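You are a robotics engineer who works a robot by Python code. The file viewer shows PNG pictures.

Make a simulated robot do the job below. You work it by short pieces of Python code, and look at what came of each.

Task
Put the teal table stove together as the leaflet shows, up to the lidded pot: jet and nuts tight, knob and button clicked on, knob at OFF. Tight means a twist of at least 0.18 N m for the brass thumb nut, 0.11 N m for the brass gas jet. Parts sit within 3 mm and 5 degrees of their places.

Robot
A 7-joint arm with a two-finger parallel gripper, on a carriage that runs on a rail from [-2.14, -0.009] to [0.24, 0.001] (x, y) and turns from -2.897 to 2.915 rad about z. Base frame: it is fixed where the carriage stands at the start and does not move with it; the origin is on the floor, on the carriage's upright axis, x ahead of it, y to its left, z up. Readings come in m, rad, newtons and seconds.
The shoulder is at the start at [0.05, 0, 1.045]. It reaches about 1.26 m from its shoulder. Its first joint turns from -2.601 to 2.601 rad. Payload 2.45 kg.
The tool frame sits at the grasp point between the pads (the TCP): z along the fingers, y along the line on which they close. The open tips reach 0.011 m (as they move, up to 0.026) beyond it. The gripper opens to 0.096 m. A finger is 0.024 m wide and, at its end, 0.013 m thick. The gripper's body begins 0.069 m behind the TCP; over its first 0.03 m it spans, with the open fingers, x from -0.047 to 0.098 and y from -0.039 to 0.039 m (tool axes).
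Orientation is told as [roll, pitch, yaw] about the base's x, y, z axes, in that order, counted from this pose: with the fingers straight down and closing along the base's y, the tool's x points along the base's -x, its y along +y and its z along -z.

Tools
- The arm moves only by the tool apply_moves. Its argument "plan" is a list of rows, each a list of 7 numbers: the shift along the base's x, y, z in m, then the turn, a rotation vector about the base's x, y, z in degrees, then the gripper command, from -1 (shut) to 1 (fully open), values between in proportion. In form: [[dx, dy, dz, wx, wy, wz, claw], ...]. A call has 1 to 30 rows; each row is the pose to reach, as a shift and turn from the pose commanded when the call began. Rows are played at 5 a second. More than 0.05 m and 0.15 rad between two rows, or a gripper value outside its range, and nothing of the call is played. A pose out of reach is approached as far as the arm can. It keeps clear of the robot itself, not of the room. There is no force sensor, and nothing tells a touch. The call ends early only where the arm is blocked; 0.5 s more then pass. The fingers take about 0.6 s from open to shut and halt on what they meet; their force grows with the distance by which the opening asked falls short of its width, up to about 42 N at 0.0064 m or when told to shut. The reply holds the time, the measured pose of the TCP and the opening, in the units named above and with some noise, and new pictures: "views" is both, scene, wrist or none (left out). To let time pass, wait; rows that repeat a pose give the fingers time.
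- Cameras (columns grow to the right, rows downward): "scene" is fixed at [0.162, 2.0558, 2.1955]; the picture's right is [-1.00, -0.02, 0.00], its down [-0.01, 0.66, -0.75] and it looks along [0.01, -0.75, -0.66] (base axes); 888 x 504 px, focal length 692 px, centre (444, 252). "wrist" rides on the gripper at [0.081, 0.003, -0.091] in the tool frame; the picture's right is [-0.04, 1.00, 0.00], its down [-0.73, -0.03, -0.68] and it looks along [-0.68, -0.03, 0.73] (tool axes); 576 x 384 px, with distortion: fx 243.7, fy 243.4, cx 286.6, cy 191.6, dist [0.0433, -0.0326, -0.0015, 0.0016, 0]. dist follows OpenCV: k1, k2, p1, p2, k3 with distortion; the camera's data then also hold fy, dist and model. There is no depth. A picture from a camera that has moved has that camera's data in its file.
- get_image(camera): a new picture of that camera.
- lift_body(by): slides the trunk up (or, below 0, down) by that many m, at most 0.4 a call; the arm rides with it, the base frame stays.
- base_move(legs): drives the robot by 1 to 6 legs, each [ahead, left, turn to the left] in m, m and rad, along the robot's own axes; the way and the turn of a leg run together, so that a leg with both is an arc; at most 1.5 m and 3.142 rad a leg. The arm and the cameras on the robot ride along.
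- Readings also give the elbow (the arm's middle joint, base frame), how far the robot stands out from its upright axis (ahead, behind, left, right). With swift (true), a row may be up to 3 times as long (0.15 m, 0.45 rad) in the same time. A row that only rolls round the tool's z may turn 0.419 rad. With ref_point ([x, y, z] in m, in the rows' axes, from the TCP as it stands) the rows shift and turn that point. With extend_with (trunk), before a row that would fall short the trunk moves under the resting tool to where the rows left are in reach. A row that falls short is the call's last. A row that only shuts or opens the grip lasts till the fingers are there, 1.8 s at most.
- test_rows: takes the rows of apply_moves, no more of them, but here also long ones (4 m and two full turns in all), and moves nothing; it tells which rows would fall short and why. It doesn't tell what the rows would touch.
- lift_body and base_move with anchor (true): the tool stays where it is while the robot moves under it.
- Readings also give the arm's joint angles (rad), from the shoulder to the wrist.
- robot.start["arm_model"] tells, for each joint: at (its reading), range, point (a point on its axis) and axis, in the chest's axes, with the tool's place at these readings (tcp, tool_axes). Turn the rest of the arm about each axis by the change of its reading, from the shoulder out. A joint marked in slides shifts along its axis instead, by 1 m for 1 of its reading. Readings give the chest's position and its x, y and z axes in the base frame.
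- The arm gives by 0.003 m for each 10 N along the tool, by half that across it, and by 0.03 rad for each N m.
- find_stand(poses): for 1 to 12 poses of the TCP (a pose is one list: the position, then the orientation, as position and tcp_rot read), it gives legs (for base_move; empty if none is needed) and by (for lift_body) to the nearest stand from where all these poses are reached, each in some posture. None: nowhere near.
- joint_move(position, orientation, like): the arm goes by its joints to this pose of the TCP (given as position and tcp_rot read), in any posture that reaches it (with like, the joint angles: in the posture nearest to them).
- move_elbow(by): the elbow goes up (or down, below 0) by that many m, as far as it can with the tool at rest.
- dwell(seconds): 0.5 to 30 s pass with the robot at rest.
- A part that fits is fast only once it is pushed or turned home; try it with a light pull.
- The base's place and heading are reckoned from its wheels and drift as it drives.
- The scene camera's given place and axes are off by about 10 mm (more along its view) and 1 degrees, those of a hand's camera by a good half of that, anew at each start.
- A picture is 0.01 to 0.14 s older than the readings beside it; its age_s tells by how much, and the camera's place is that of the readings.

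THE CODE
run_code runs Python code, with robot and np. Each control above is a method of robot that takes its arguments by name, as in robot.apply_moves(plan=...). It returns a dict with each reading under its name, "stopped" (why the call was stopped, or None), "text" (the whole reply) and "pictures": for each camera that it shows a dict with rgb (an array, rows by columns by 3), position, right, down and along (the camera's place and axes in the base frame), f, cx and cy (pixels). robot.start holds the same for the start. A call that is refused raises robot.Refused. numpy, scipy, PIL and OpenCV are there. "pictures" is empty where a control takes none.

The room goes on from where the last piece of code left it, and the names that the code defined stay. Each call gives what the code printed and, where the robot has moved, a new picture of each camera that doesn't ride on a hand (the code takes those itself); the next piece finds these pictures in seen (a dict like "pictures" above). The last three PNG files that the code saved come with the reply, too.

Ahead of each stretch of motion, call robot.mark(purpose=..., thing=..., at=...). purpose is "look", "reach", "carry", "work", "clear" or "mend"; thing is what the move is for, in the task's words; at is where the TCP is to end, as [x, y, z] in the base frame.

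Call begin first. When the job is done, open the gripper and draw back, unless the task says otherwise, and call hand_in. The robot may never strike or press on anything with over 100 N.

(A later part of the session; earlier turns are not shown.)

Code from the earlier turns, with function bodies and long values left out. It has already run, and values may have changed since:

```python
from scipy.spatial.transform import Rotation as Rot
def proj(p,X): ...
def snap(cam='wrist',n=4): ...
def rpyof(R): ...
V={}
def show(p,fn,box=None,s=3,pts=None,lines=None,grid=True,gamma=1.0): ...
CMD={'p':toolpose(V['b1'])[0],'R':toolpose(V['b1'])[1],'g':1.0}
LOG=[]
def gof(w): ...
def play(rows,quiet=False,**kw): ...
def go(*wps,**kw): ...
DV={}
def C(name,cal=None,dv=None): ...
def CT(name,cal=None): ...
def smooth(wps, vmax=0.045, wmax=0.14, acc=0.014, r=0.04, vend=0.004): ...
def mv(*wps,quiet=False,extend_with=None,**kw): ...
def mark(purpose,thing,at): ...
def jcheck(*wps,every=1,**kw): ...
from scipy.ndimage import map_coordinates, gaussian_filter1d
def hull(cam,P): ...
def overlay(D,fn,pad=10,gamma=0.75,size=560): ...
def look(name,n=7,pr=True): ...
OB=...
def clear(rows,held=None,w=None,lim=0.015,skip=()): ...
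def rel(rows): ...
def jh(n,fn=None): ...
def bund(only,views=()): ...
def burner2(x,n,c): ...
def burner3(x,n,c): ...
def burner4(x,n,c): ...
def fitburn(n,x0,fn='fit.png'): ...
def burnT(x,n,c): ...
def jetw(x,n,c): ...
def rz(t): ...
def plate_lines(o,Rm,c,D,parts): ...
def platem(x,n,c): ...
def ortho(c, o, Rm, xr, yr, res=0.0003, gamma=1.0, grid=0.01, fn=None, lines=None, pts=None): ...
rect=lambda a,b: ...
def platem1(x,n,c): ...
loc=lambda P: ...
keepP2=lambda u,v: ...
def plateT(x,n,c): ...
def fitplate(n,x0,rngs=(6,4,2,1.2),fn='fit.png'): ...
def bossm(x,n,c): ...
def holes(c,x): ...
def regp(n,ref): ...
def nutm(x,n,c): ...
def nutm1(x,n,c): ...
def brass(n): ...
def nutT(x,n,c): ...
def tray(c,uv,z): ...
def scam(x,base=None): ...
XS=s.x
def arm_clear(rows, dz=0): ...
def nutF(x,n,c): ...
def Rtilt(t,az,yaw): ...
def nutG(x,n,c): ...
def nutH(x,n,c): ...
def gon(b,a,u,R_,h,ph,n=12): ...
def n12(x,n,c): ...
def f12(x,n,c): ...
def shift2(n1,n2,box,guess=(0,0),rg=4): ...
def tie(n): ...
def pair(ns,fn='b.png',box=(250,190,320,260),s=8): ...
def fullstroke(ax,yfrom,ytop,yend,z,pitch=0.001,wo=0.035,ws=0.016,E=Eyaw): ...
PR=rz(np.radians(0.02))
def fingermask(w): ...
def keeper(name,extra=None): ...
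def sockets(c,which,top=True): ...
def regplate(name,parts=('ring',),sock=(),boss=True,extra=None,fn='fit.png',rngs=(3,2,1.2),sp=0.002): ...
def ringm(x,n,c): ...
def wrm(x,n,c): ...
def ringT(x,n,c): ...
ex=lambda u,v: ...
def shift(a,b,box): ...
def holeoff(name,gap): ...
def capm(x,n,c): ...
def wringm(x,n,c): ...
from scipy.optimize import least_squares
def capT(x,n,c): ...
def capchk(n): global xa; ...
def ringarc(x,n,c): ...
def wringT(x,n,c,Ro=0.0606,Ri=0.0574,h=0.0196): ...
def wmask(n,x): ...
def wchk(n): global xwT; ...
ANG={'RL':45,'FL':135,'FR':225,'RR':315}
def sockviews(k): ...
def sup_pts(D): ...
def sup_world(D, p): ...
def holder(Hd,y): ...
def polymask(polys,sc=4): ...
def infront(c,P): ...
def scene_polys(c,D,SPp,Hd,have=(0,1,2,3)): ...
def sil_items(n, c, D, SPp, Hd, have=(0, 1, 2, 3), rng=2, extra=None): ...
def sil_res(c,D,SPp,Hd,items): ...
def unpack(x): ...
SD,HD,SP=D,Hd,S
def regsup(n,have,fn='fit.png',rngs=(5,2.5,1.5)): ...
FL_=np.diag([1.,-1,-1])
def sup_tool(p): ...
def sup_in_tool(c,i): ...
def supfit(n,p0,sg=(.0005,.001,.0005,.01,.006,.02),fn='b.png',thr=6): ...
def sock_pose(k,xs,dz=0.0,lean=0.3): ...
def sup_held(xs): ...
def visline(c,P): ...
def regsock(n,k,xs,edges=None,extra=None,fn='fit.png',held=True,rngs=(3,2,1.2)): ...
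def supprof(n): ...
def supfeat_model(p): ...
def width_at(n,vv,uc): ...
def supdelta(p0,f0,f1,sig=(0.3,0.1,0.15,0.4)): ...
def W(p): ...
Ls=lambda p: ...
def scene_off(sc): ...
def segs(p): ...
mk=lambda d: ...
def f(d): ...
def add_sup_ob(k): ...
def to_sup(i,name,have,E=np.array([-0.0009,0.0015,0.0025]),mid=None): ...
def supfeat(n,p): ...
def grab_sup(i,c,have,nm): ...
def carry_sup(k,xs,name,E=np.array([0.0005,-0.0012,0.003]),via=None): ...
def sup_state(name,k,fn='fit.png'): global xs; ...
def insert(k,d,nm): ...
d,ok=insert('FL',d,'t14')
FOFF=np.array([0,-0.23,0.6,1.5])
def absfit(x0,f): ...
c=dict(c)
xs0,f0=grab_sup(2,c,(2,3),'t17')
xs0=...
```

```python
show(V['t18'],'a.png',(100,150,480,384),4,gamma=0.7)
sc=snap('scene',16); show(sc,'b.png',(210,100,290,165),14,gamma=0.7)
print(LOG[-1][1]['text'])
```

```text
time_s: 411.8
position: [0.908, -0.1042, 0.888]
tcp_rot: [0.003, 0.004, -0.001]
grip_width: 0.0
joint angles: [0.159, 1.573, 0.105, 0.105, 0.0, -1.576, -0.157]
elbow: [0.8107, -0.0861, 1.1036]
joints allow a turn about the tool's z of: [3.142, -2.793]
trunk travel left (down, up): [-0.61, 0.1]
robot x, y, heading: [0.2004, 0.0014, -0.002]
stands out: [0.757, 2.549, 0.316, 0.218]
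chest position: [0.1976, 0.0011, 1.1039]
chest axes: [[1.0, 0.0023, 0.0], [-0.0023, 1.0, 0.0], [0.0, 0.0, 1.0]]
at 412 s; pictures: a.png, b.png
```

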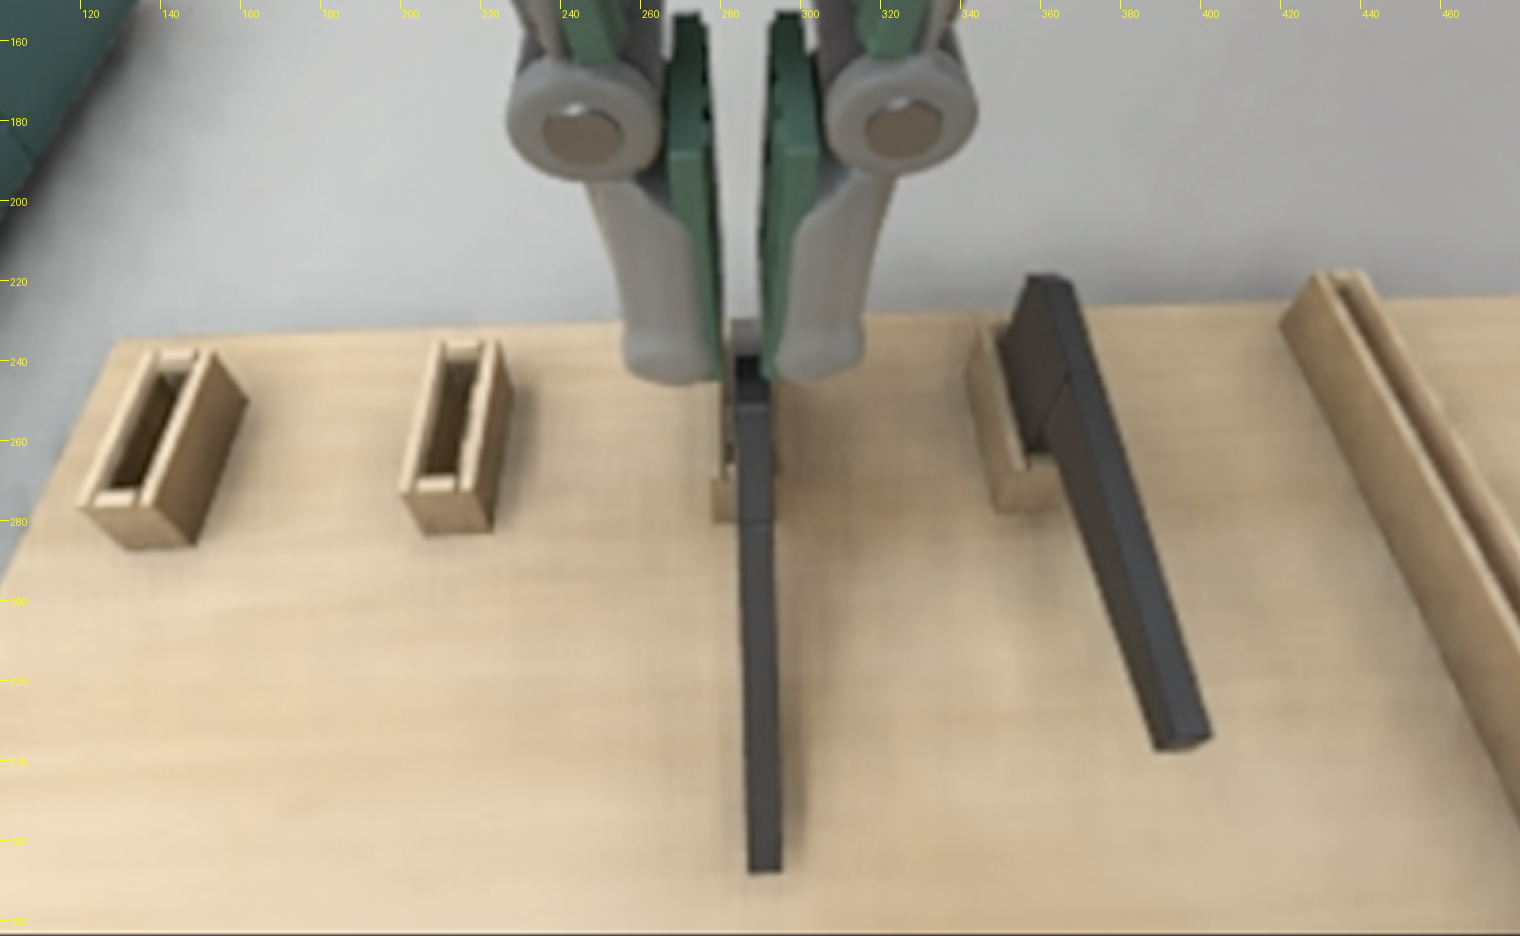

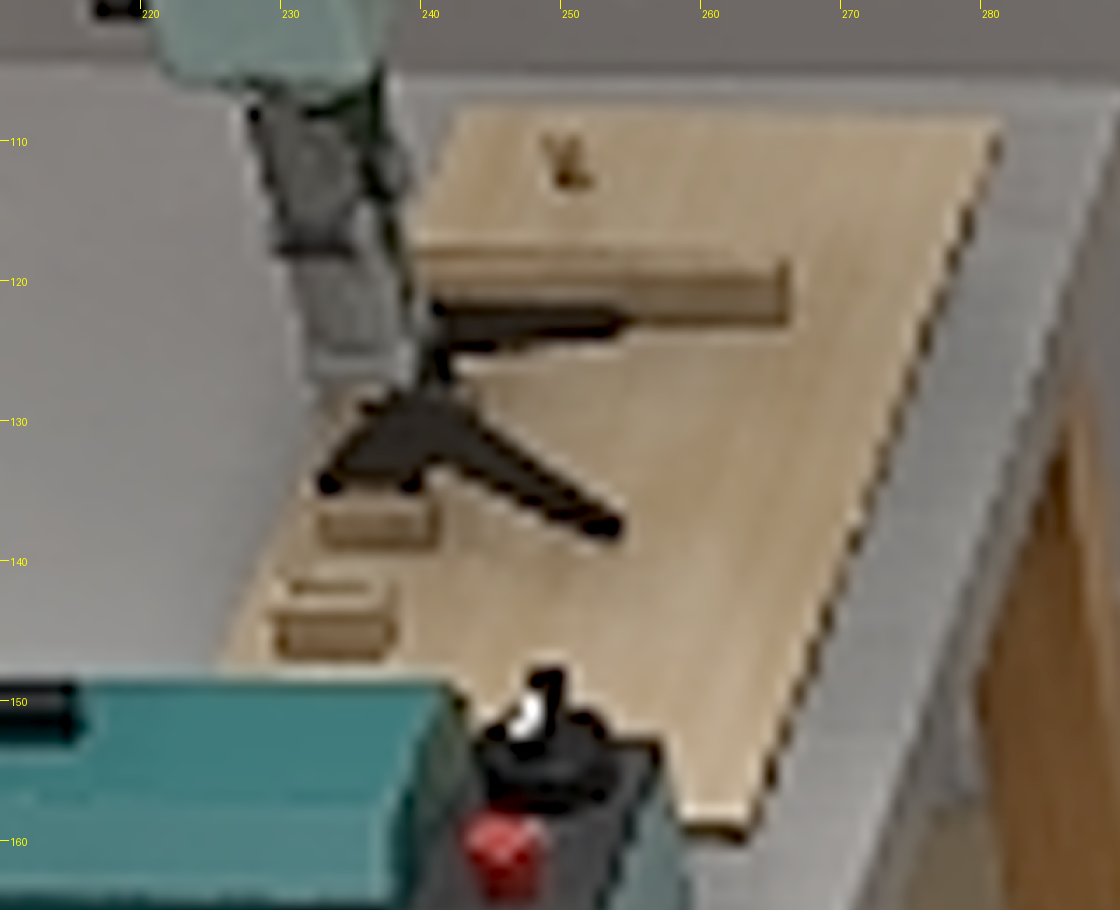

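```python
def regholders(n,have,skip=(),rngs=(5,2.5,1.5),extra=None,fn=None,dv0=None):
    dv=np.zeros(6) if dv0 is None else dv0; d0=dv.copy(); sg=np.array([.0006]*3+[.002,.002,.001])
    for rng in rngs:
        it=[q for q in sil_items(n,C(n,dv=dv),SD,SP,HD,have=have,rng=rng,extra=extra) if not(q[0]=='h' and q[1] in skip)]
        s=least_squares(lambda d:np.r_[sil_res(C(n,dv=d),SD,SP,HD,it),3*(d-d0)/sg],dv,x_scale=0.001,loss='cauchy',max_nfev=15); dv=s.x
    DV[n]=dv; c=C(n); print('reg dv',(dv*1e3).round(1),'rms',(0.5*np.sqrt(np.mean(s.fun**2))).round(2),'tp',c['tp'],np.degrees(rpyof(c['tR'])).round(2),'err',((c['tp']-V[n]['cmd']['p'])*1e3).round(1))
    if fn: overlay({n:(c,[hull(c,sup_world(SD,SP[i])[j] if k=='s' else holder(HD,HD['ys'][i])) for k,i,j,Q in it],np.vstack([q[3] for q in it]))},fn,size=900,pad=4)
    return c
c=regholders('t18',(3,),skip=(2,),dv0=np.array([0,0,0,-0.0008,0.0025,0]),fn='fit.png')
v=np.arange(220,378,0.25); u=286.3+(v-230)*(291.2-286.3)/(368-230); g=V['t18']['rgb'].astype(float).mean(2)
pr=np.mean([map_coordinates(g,[v,u+du],order=3) for du in np.arange(-1.5,1.6,0.5)],0); dd=gaussian_filter1d(pr,2,order=1)
for lo,hi,sgn in [(226,233,-1),(236,242,-1),(248,253,1),(364,372,1)]:
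    m=(v>=lo)&(v<=hi); print(v[m][np.argmax(sgn*dd[m])])
d2=gaussian_filter1d(pr,3,order=2); m=(v>277)&(v<285); print('seam',v[m][np.argmin(d2[m])],v[m][np.argmax(d2[m])])
```

```text
reg dv [ 0.   0.1  0.1 -2.1  2.4  0.1] rms 0.49 tp [ 0.9063 -0.1     0.8887] [ 0.07  0.14 -0.01] err [-1.9  1.   4.2]
229.5
238.5
251.0
368.5
seam 282.25 280.25
at 412 s; pictures: fit.png
```

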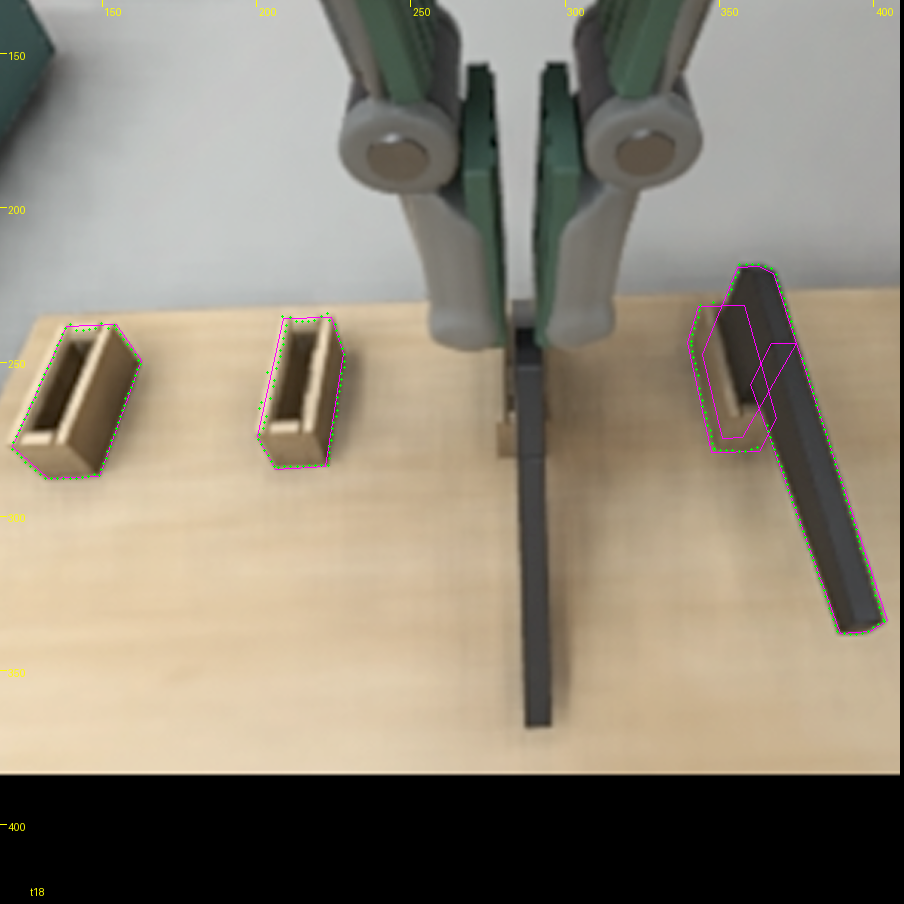

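```python
w_,H_,L_,d1_,d2_,ch_=[SD[k] for k in ('w','H','L','d1','d2','ch')]
KP=np.array([[-w_/2,0,0],[-w_/2,0,H_-ch_],[-w_/2+ch_,0,H_],[w_/2,0,H_],[L_,0,H_],[L_,0,H_-d1_],[w_/2,0,0]])
def kpw(p): return KP@Rot.from_euler('xyz',[p[4],p[3],np.pi+p[5]]).as_matrix().T+p[:3]
mkp=lambda x:np.array([x[0],-0.1003,x[1],x[2],0,0])
obs=np.array([229.5,238.5,251.0,281.3,368.5])
s=least_squares(lambda x:np.r_[(proj(c,kpw(mkp(x))[:5])[:,1]-obs)/0.4],[0.917,0.818,0.65],x_scale=[.001,.001,.02]); p3=mkp(s.x)
print(s.x,np.degrees(s.x[2]),s.fun.round(1)); print(kpw(p3))
cs=scam(XS,sc)
Ls=[hull(cs,P) for P in sup_world(SD,p3)]+[hull(cs,P) for P in sup_world(SD,SP[3])]+[hull(cs,holder(HD,y)) for y in HD['ys'][1:3]]
show(sc,'b.png',(220,110,270,155),20,gamma=0.7,lines=Ls)
show(V['t18'],'a.png',(255,210,325,380),6,gamma=0.7,lines=[hull(c,P) for P in sup_world(SD,p3)],pts=proj(c,kpw(p3)[:5]))
```

```text
[0.9208 0.8204 0.7478] 42.84621009317927 [-0.4  1.1 -0.2 -0.8  0.3]
[[ 0.9288 -0.1003  0.8279]
 [ 0.903  -0.1003  0.8558]
 [ 0.8951 -0.1003  0.8561]
 [ 0.8831 -0.1003  0.8449]
 [ 0.8486 -0.1003  0.8129]
 [ 0.8534 -0.1003  0.8078]
 [ 0.9127 -0.1003  0.813 ]]
at 412 s; pictures: b.png, a.png
```

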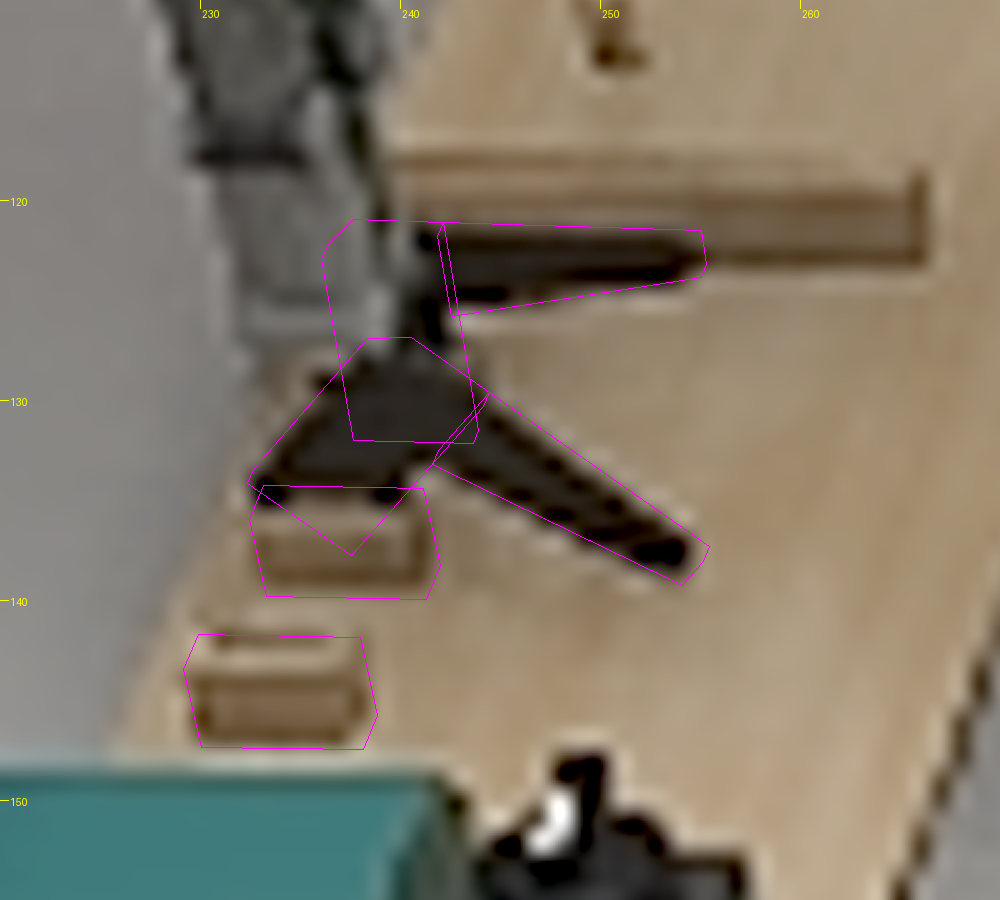

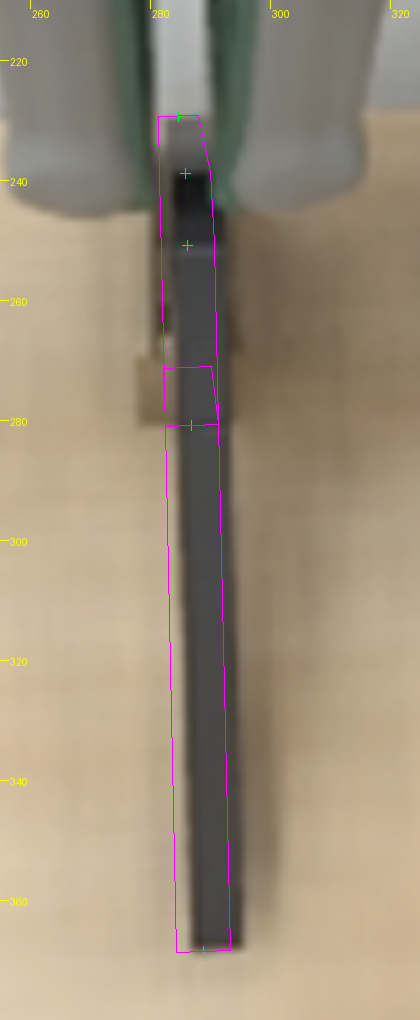

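```python
p3=np.array([0.9208,-0.1014,0.8198,np.radians(43.3),0,0])
Rs3=Rot.from_euler('xyz',[0,p3[3],np.pi]).as_matrix()
xw_=np.array([-0.0055,-0.0003,0.0495,0,np.radians(-1.7),0])
Rt=Rs3@(Rot.from_rotvec(xw_[3:]).as_matrix()@FL_).T; pg=p3[:3]-Rt@xw_[:3]; print(pg,np.degrees(rpyof(Rt)))
E=np.array([-0.0015,0.001,0.0035])
rv=Rot.from_matrix(Rt@CMD['R'].T).as_rotvec(); Ri=lambda t:Rot.from_rotvec(rv*t).as_matrix()@CMD['R']
tip0=CMD['p']+CMD['R'][:,2]*0.026
wps=[dict(p=tip0+[-0.004,-0.001,0.002]-Ri(0.4)[:,2]*0.026,R=Ri(0.4),g=gof(0.022),r=0.01),dict(p=pg-E-Rt[:,2]*0.012,R=Rt,r=0.008),dict(p=pg-E)]
OB.pop('sup3',None)
rows=smooth(wps,vmax=0.02,wmax=0.12,acc=0.008); clear(rows,lim=0.02); Q=jcheck(*wps)
print([round((g+1)*48,1) for _,_,g in rows]); print(robot.test_rows(plan=rel(rows))['text'])
```

```text
[ 0.8838 -0.1011  0.8532] [ -0.  -41.6  -0. ]
clearance mm (row of 9): {'sup4': (8.9, 7), 'hold3': (4.2, 8), 'hold4': (16.4, 8), 'board': (18.7, 8)}
8 rows; min [ 0.16  1.39  0.02  0.02  0.01 -1.5  -0.32] max [ 0.21  1.57  0.1   0.1   0.22 -0.69 -0.16] end [ 0.21  1.39  0.03  0.03  0.22 -0.69 -0.32] OK max step [0.01 0.05 0.02 0.02 0.05 0.18 0.05]
[np.float64(4.9), np.float64(13.1), np.float64(21.2), np.float64(22.0), np.float64(22.0), np.float64(22.0), np.float64(22.0), np.float64(22.0), 22.0]
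every row is in reach
at 412 s; pictures: scene
```

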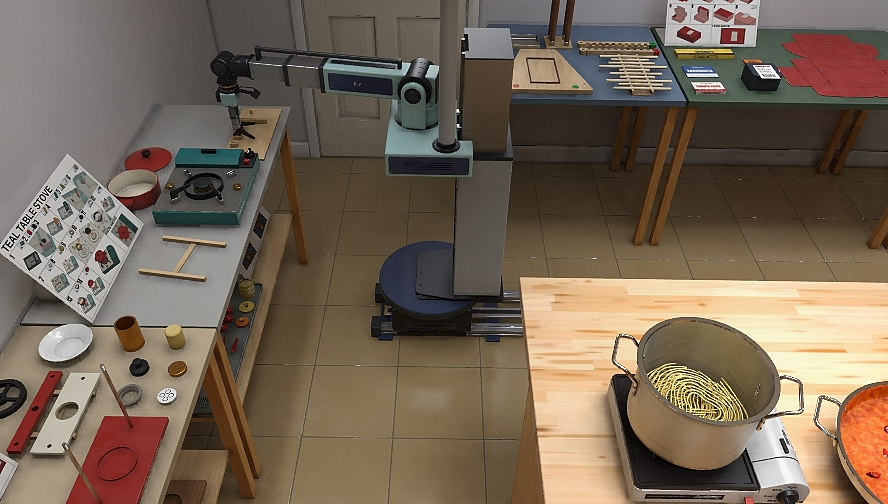

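```python
rows=[(p,R,gof(0.022)) for p,R,g in rows]
mark('mend','pot support',pg)
play(rows); look('t19')
ct=CT('t19'); show(V['t19'],'a.png',(200,150,420,370),4,gamma=0.7,lines=[hull(ct,P) for P in sup_tool(xw_)])
print(supfeat('t19',xw_),supfeat_model(xw_)+FOFF)
```

```text
t 413.9 cmd [ 0.8853 -0.1021  0.8497] [  0.  -41.6  -0. ] read [0.8839, -0.1056, 0.8537] [ -0.23 -41.48   0.4 ] w 0.0219 q [0.215, 1.398, 0.026, 0.026, 0.218, -0.696, -0.335]
t19 pose [ 0.8841 -0.1046  0.8535] [ -0.32 -41.55   0.4 ] err mm [-1.3 -2.5  3.9] deg [-0.24  0.05  0.19] spread [1.2 0.8 2. ]
[188.6047 212.9479 326.208  329.6434] [189.6078 214.9598 322.9702 329.0137]
at 414 s; pictures: scene, a.png
```

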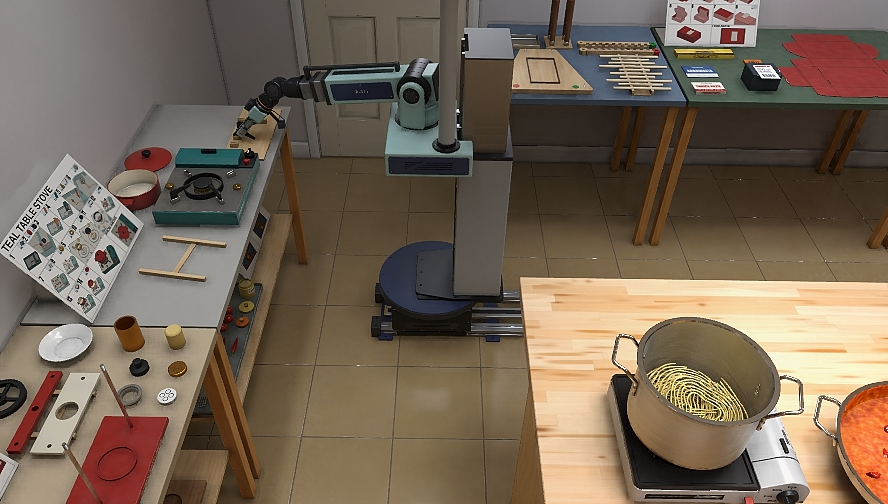

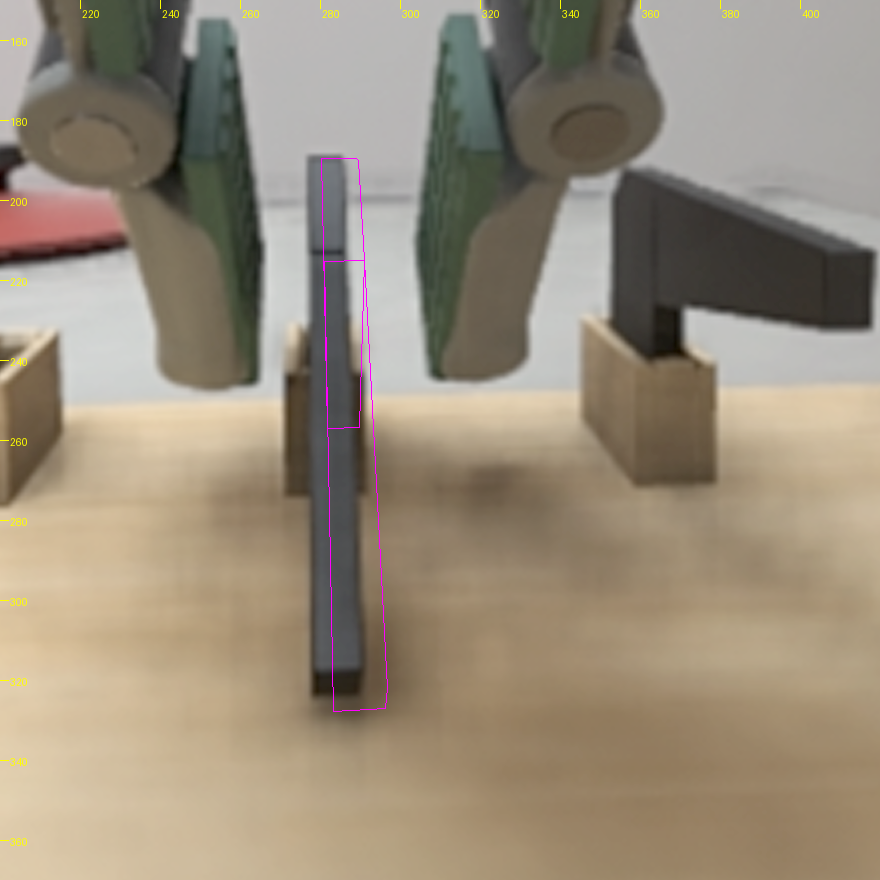

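```python
play([(CMD['p']+[0,0.0014,0],CMD['R'],CMD['g']),(CMD['p']+[0,0.0014,0],CMD['R'],-1)])
look('t20',pr=False)
x0=xw_+[-0.0015,0,0,0,0,0]
f0=supfeat('t20',x0); print(f0)
def absfit2(x0,f,sp=0.7):
    mk=lambda d:np.array([d[0],x0[1],d[1],0,d[2],x0[5]])
    s=least_squares(lambda d:np.r_[(supfeat_model(mk(d))+FOFF-f)/[0.2,0.25,0.25,0.3],(d[2]-x0[4])/np.radians(sp),(d[:2]-x0[[0,2]])/0.002],x0[[0,2,4]],x_scale=[.001,.001,.02])
    print('by features',(s.x[:2]*1e3).round(2),np.degrees(s.x[2]).round(2),'res',s.fun.round(1)); return mk(s.x)
xs0=absfit2(x0,f0)
if LOG[-1][1]['grip_width']>0.003:
    mv(dict(p=CMD['p']+[0,0,0.03]),vmax=0.01)
    look('t21',pr=False); ff=supfeat('t21',xs0); print(ff.round(2)); xs=supdelta(xs0,f0,ff,sig=(0.2,0.1,0.15,0.4))
    pair(['t19','t20','t21'],'a.png',box=(255,170,320,345),s=6)
```

```text
t 414.6 cmd [ 0.8853 -0.1007  0.8497] [  0.  -41.6  -0. ] read [0.886, -0.105, 0.8515] [  0.52 -41.42   0.  ] w 0.0052 q [0.216, 1.396, 0.026, 0.026, 0.23, -0.696, -0.339]
[186.328  210.6366 314.1835 321.2759]
by features [-7.81 49.47] -1.23 res [ 0.3 -0.4  0.9 -0.9  0.7 -0.4 -0. ]
t 415.8 cmd [ 0.8853 -0.1007  0.8797] [  0.  -41.6  -0. ] read [0.8838, -0.1041, 0.8832] [  0.4  -41.42  -0.11] w 0.0052 q [0.215, 1.454, 0.024, 0.024, 0.213, -0.756, -0.316]
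[186.29 210.59 313.68 321.18]
dx,dz mm [-0.11  0.19] dpitch 0.09 sd [0.49 0.21] 0.42 res [ 0.4 -0.2  0.3 -0.8]
grip-centre point moved mm [-0.16  0.    0.18]
at 416 s; pictures: scene, a.png
```

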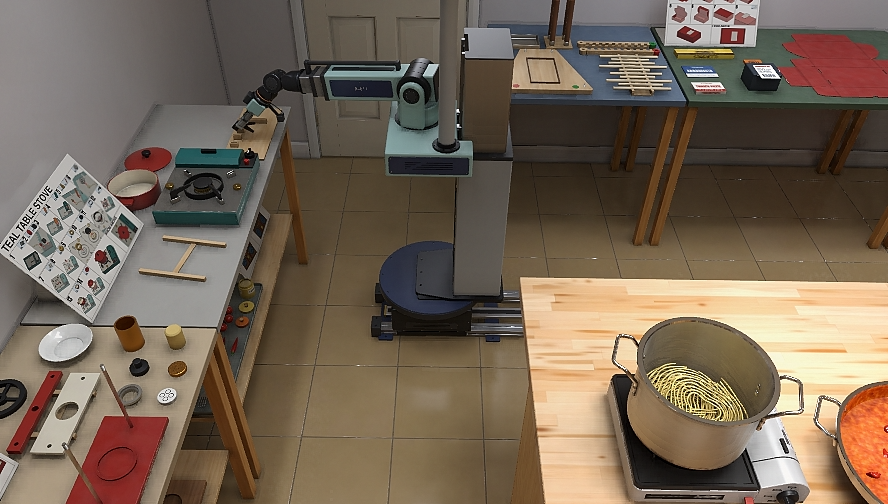

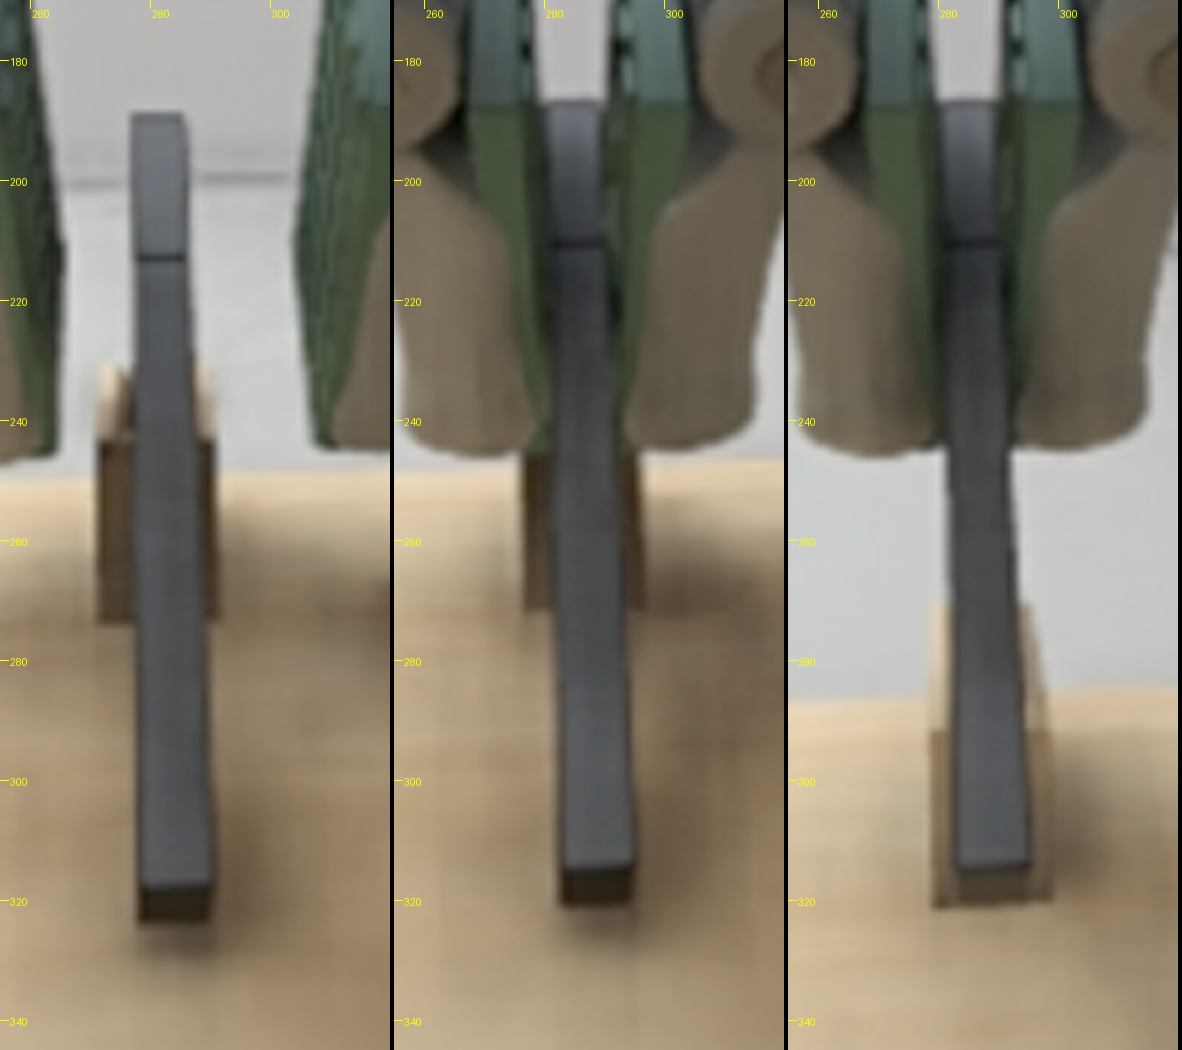

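```python
mark('carry','pot support',sock_pose('RR',xs)[0])
carry_sup('RR',xs,'t22',E=np.array([0.0,-0.0015,0.0025])); print('w',LOG[-1][1]['grip_width'])
d=sup_state('t22','RR')
pair(['t21','t22'],'a.png',box=(255,170,320,345),s=6)
```

```text
clearance mm (row of 13): {'held:sockRR': (7.2, 12)}
12 rows; min [-0.26  1.49  0.02  0.02 -0.11 -1.65 -0.24] max [ 0.19  1.69  0.16  0.16  0.16 -0.8   1.05] end [-0.26  1.62  0.16  0.16  0.01 -1.63  1.05] OK max step [0.08 0.09 0.02 0.02 0.08 0.12 0.2 ]
t 418.7 cmd [0.9939 0.2063 0.9275] [  0.     0.64 -44.98] read [0.9932, 0.2059, 0.9319] [  0.06   0.92 -44.92] w 0.0052 q [-0.262, 1.628, 0.157, 0.157, 0.014, -1.635, 1.051]
w 0.0052
features [187.1  210.81 314.77 321.12] at grasp [186.33 210.64 314.18 321.28]
dx,dz mm [0.55 0.17] dpitch 0.41 sd [0.78 0.46] 0.62 res [-0.6  1.  -0.6  1.6]
grip-centre point moved mm [0.31 0.   0.17]
fit [ 0.0002 -0.0006 -0.0028  0.0017 -0.0007  0.0008  0.0007 -0.0008] sd [0.0014 0.0027 0.0024 0.0007 0.0007 0.0008 0.0004 0.0006] rms px 0.42 n 368
err [0.2 0.1 4.4] leg - socket: world [-0.32  2.21 25.35] radial/tang [-1.79  1.34] rot (roll,pitch,yaw) [-0.09 -0.04 -0.16]
at 419 s; pictures: scene, fit.png, a.png
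```

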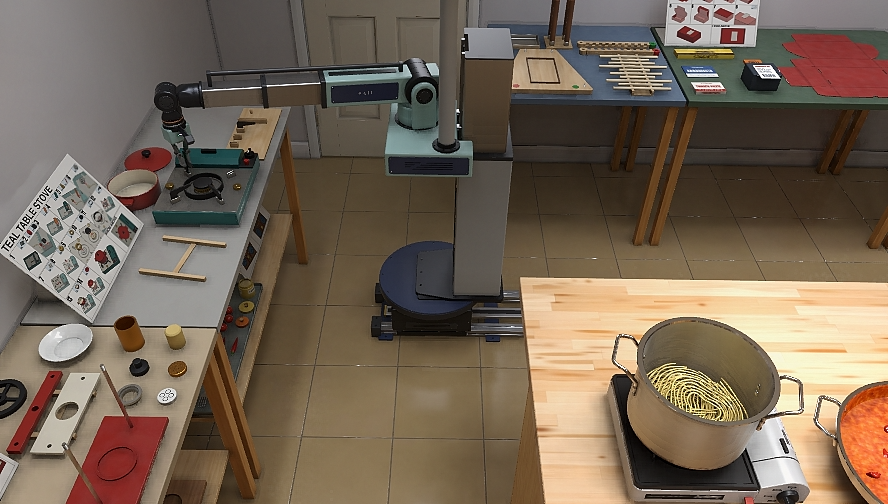

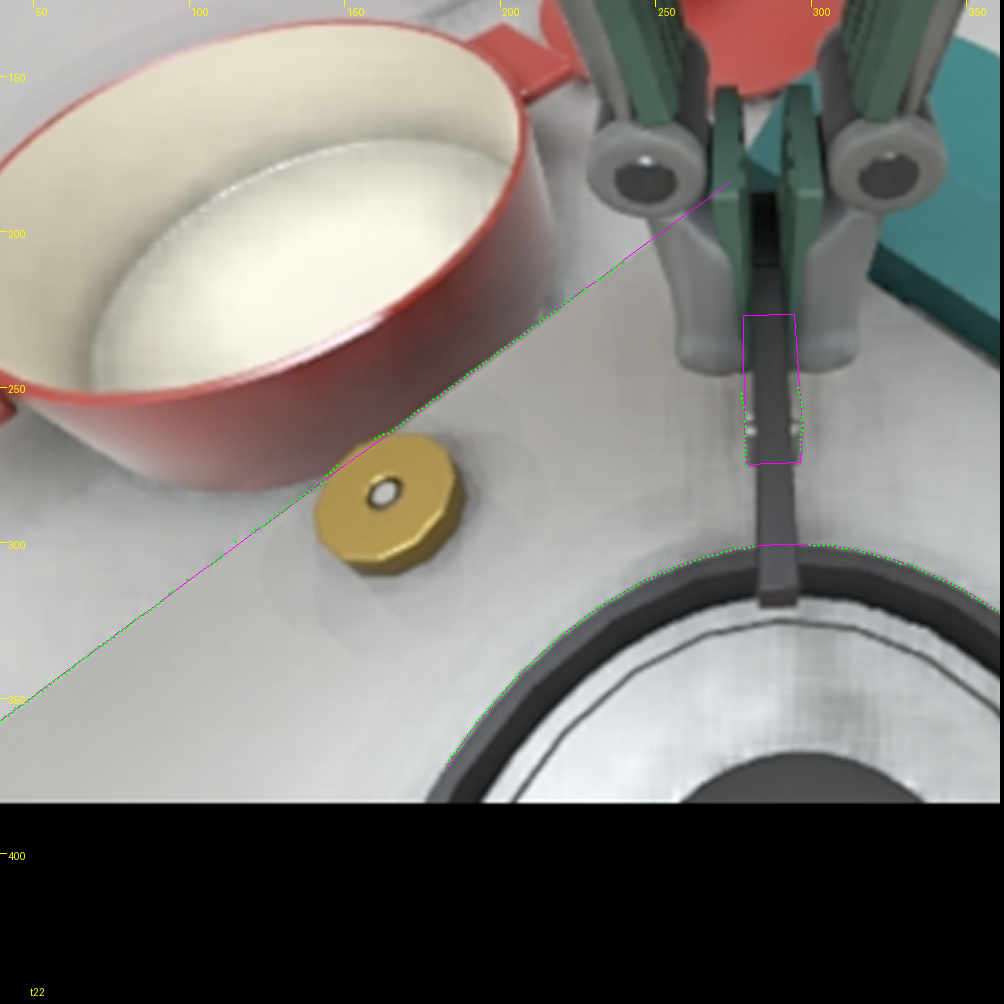

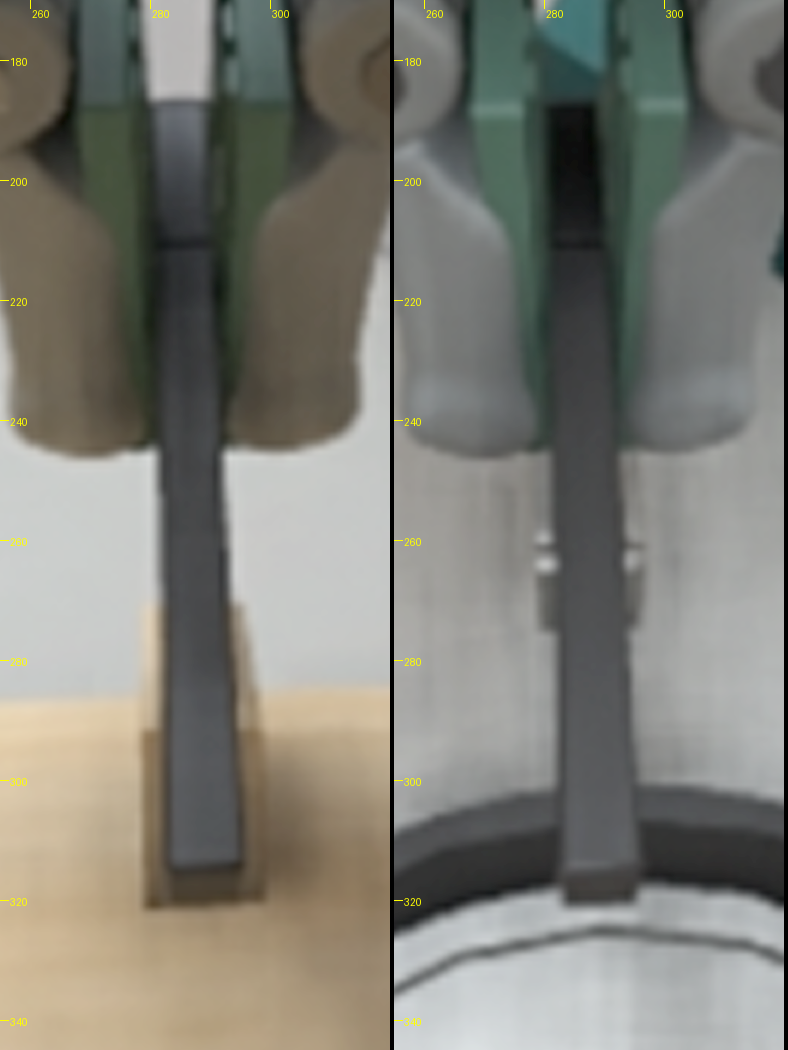

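```python
xs=xs0.copy()
def sup_state(name,k,fn='fit.png'):
    global xs
    ff=supfeat(name,xs); print('features',ff.round(2),'at grasp',f0.round(2))
    if np.abs(ff-f0)[[0,2]].min()>0.9 or abs(ff[2]-f0[2])>1.5: xs=supdelta(xs0,f0,ff,sig=(0.2,0.3,0.15,0.5))
    return regsock(name,k,xs,fn=fn)
def insert(k,d,nm,gain=0.7,first=True):
    Rs=PR@rz(np.radians(ANG[k])); aim=Rs@[0.0007,0,0]
    mv(dict(p=CMD['p']+np.r_[(aim-d)[:2]*gain,(0.019-d[2]) if first else 0]),vmax=0.004)
    look(nm+'a',pr=False); d=sup_state(nm+'a',k,fn=None); e=(Rs.T@(d-aim))[:2]
    if np.abs(e).max()>0.0011: print('NOT LINED UP'); return d,False
    p=CMD['p'].copy(); lat=np.r_[(aim-d)[:2]*0.5,0]
    play([(p+lat+[0,0,-z],CMD['R'],CMD['g']) for z in (0.0015,0.004,0.007,0.010)])
    look(nm+'b',pr=False); d=sup_state(nm+'b',k,fn=None)
    if d[2]>0.012: print('NOT IN'); return d,False
    mv(dict(p=CMD['p']+[0,0,-d[2]-0.0008]),vmax=0.004)
    look(nm+'c',pr=False); d=sup_state(nm+'c',k); return d,d[2]<0.0018
d=regsock('t22','RR',xs,fn=None)
d,ok=insert('RR',d,'t23'); print(ok)
```

```text
fit [ 0.0002 -0.0006 -0.0028  0.0017 -0.0007  0.0008  0.0007 -0.0007] sd [0.0014 0.0027 0.0024 0.0007 0.0007 0.0008 0.0004 0.0006] rms px 0.42 n 366
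err [0.3 0.1 4.3] leg - socket: world [ 0.08  1.83 25.5 ] radial/tang [-1.23  1.35] rot (roll,pitch,yaw) [-0.09  0.37 -0.16]
t 419.6 cmd [0.9942 0.2047 0.921 ] [  0.     0.64 -44.98] read [0.9938, 0.2011, 0.9257] [  0.06   0.8  -44.92] w 0.0052 q [-0.257, 1.62, 0.157, 0.157, 0.014, -1.625, 1.045]
features [187.21 210.81 326.46 328.64] at grasp [186.33 210.64 314.18 321.28]
dx,dz mm [ 5.11 -5.  ] dpitch -0.07 sd [0.67 0.37] 0.58 res [-3.3  5.6 -2.9  8.4]
grip-centre point moved mm [ 5.15  0.   -5.  ]
fit [ 0.0002 -0.0003 -0.002   0.0011 -0.0008 -0.0012  0.0009 -0.0008] sd [0.0014 0.0017 0.0025 0.0005 0.0005 0.0006 0.0003 0.0005] rms px 0.4 n 351
err [-0.2 -2.9  2.9] leg - socket: world [-3.63  0.78 22.62] radial/tang [-3.12 -2.01] rot (roll,pitch,yaw) [-0.13  0.49 -0.13]
NOT LINED UP
False
at 420 s; pictures: scene
```

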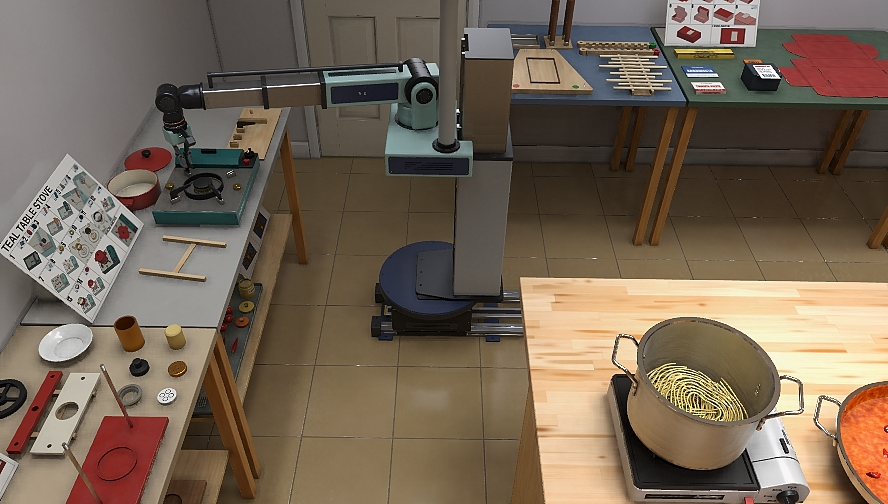

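```python
xs=xs0.copy()
def sup_state(name,k,fn='fit.png'):
    global xs
    ff=supfeat(name,xs); print('features',ff.round(2),'at grasp',f0.round(2))
    if abs(ff[1]-f0[1])>1.2 and abs(ff[2]-f0[2])>1.2: print('SLIP?'); xs=supdelta(xs0,f0,ff,sig=(0.2,0.3,0.15,0.5))
    return regsock(name,k,xs,fn=fn)
d=sup_state('t23a','RR')
show(V['t23a'],'a.png',(255,170,320,345),6,gamma=0.7,lines=sockets(C('t23a'),('RR',)))
```

```text
features [187.21 210.81 326.46 328.64] at grasp [186.33 210.64 314.18 321.28]
fit [ 0.0002 -0.0003 -0.002   0.0011 -0.0008 -0.0011  0.0009 -0.0008] sd [0.0014 0.0017 0.0025 0.0005 0.0005 0.0006 0.0003 0.0005] rms px 0.4 n 354
err [-0.2 -2.9  2.9] leg - socket: world [-0.07 -2.77 17.55] radial/tang [ 1.91 -2.01] rot (roll,pitch,yaw) [-0.13  0.42 -0.13]
at 420 s; pictures: fit.png, a.png
```

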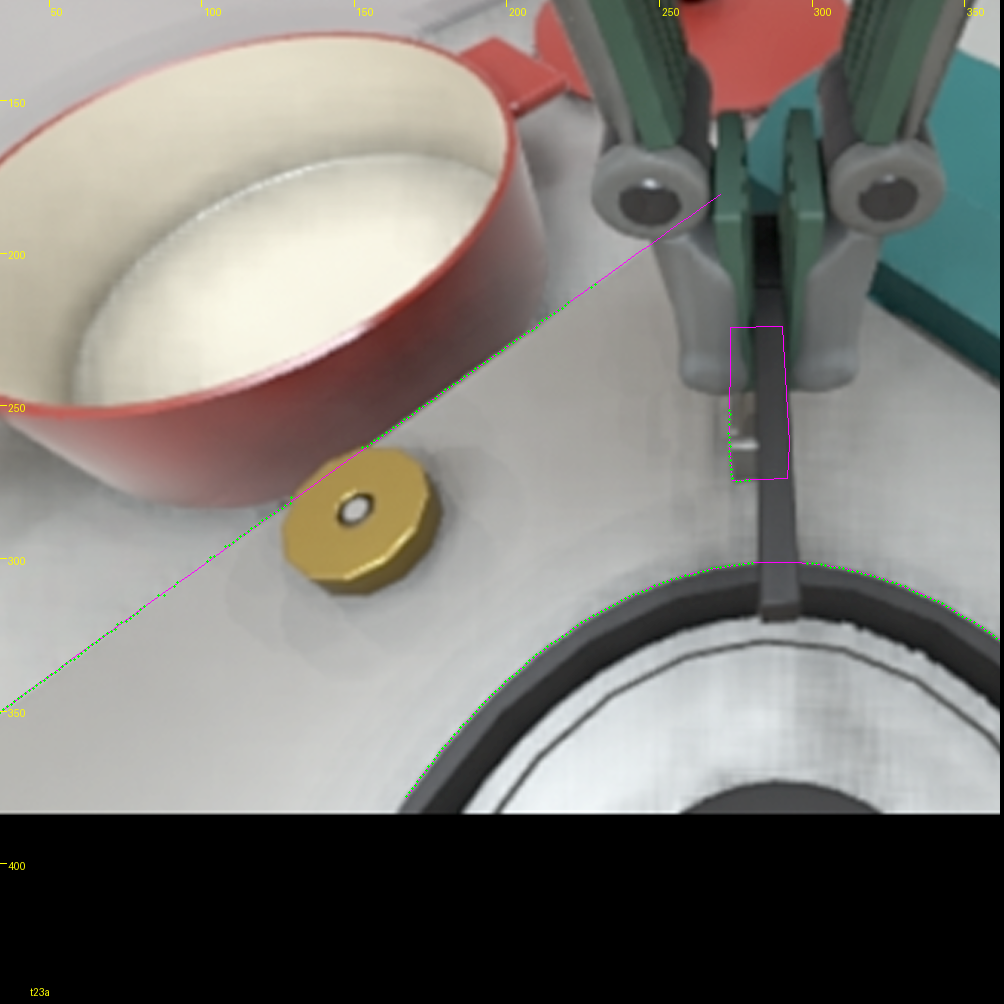

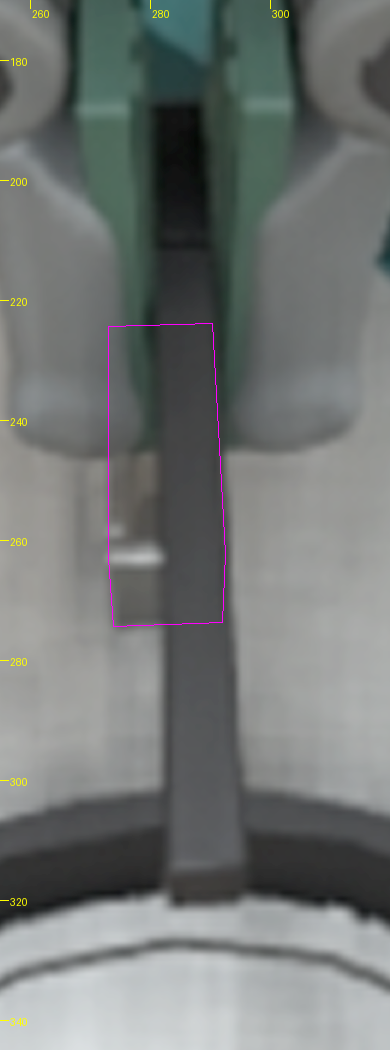

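```python
d,ok=insert('RR',d,'t24',gain=0.5,first=False); print(ok)
```

```text
t 420.0 cmd [0.9945 0.2059 0.921 ] [  0.     0.64 -44.98] read [0.9944, 0.2014, 0.9237] [  0.06   0.8  -44.92] w 0.0052 q [-0.257, 1.618, 0.157, 0.157, 0.012, -1.625, 1.045]
features [187.29 210.77 314.78 321.13] at grasp [186.33 210.64 314.18 321.28]
fit [ 0.0002 -0.0003 -0.0029  0.001  -0.0004 -0.0004  0.001  -0.0007] sd [0.0015 0.0017 0.0025 0.0005 0.0005 0.0006 0.0003 0.0005] rms px 0.43 n 354
err [-0.  -3.2  2.8] leg - socket: world [ 0.39 -2.08 17.45] radial/tang [ 1.74 -1.19] rot (roll,pitch,yaw) [-0.    0.48 -0.19]
NOT LINED UP
False
at 420 s; pictures: scene
```

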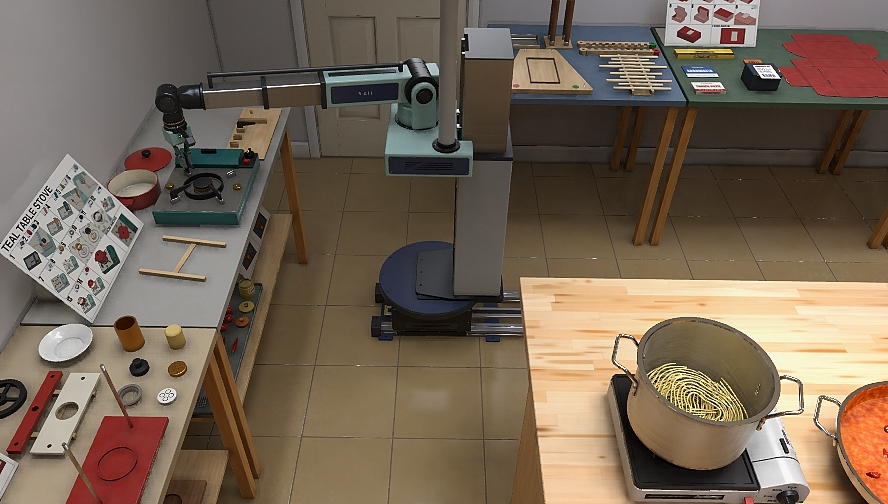

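```python
d,ok=insert('RR',d,'t25',gain=0.65,first=False); print(ok)
```

```text
t 420.5 cmd [0.9946 0.2069 0.921 ] [  0.     0.64 -44.98] read [0.9933, 0.2043, 0.9243] [  0.06   0.8  -44.92] w 0.0052 q [-0.258, 1.618, 0.157, 0.157, 0.012, -1.625, 1.047]
features [187.29 210.78 314.79 321.12] at grasp [186.33 210.64 314.18 321.28]
fit [ 0.0002 -0.0005 -0.0025  0.0014 -0.0007 -0.0007  0.0009 -0.0006] sd [0.0014 0.0024 0.0025 0.0006 0.0006 0.0007 0.0004 0.0006] rms px 0.38 n 352
err [-0.  -3.   2.6] leg - socket: world [ 0.46 -0.75 17.32] radial/tang [ 0.86 -0.21] rot (roll,pitch,yaw) [-0.07  0.46 -0.15]
t 421.8 cmd [0.9946 0.207  0.911 ] [  0.     0.64 -44.98] read [0.9946, 0.2054, 0.9137] [  0.06   0.8  -44.92] w 0.0052 q [-0.26, 1.606, 0.157, 0.157, 0.012, -1.611, 1.047]
features [186.67 210.81 314.79 321.1 ] at grasp [186.33 210.64 314.18 321.28]
fit [ 0.0002 -0.0005 -0.0017  0.0011 -0.0012  0.0001  0.0009 -0.0008] sd [0.0014 0.0022 0.0027 0.0006 0.0006 0.0006 0.0004 0.0006] rms px 0.39 n 350
err [ 0.1 -2.5  2.9] leg - socket: world [ 0.64 -0.09  7.54] radial/tang [0.52 0.39] rot (roll,pitch,yaw) [-0.1   0.46 -0.12]
t 422.8 cmd [0.9946 0.207  0.9027] [  0.     0.64 -44.98] read [0.9934, 0.2025, 0.9059] [ -0.17   0.86 -45.09] w 0.0052 q [-0.26, 1.595, 0.157, 0.157, 0.012, -1.604, 1.047]
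features [186.68 210.77 314.8  321.13] at grasp [186.33 210.64 314.18 321.28]
fit [ 0.0002 -0.0006 -0.0023  0.0019 -0.0002 -0.001   0.001  -0.0008] sd [0.0015 0.0029 0.0028 0.0005 0.0005 0.0005 0.0004 0.0005] rms px 0.4 n 359
err [ 0.6 -2.6  2.4] leg - socket: world [ 0.97 -0.34 -1.28] radial/tang [0.93 0.44] rot (roll,pitch,yaw) [ 0.07  0.41 -0.15]
True
at 423 s; pictures: scene, fit.png
```

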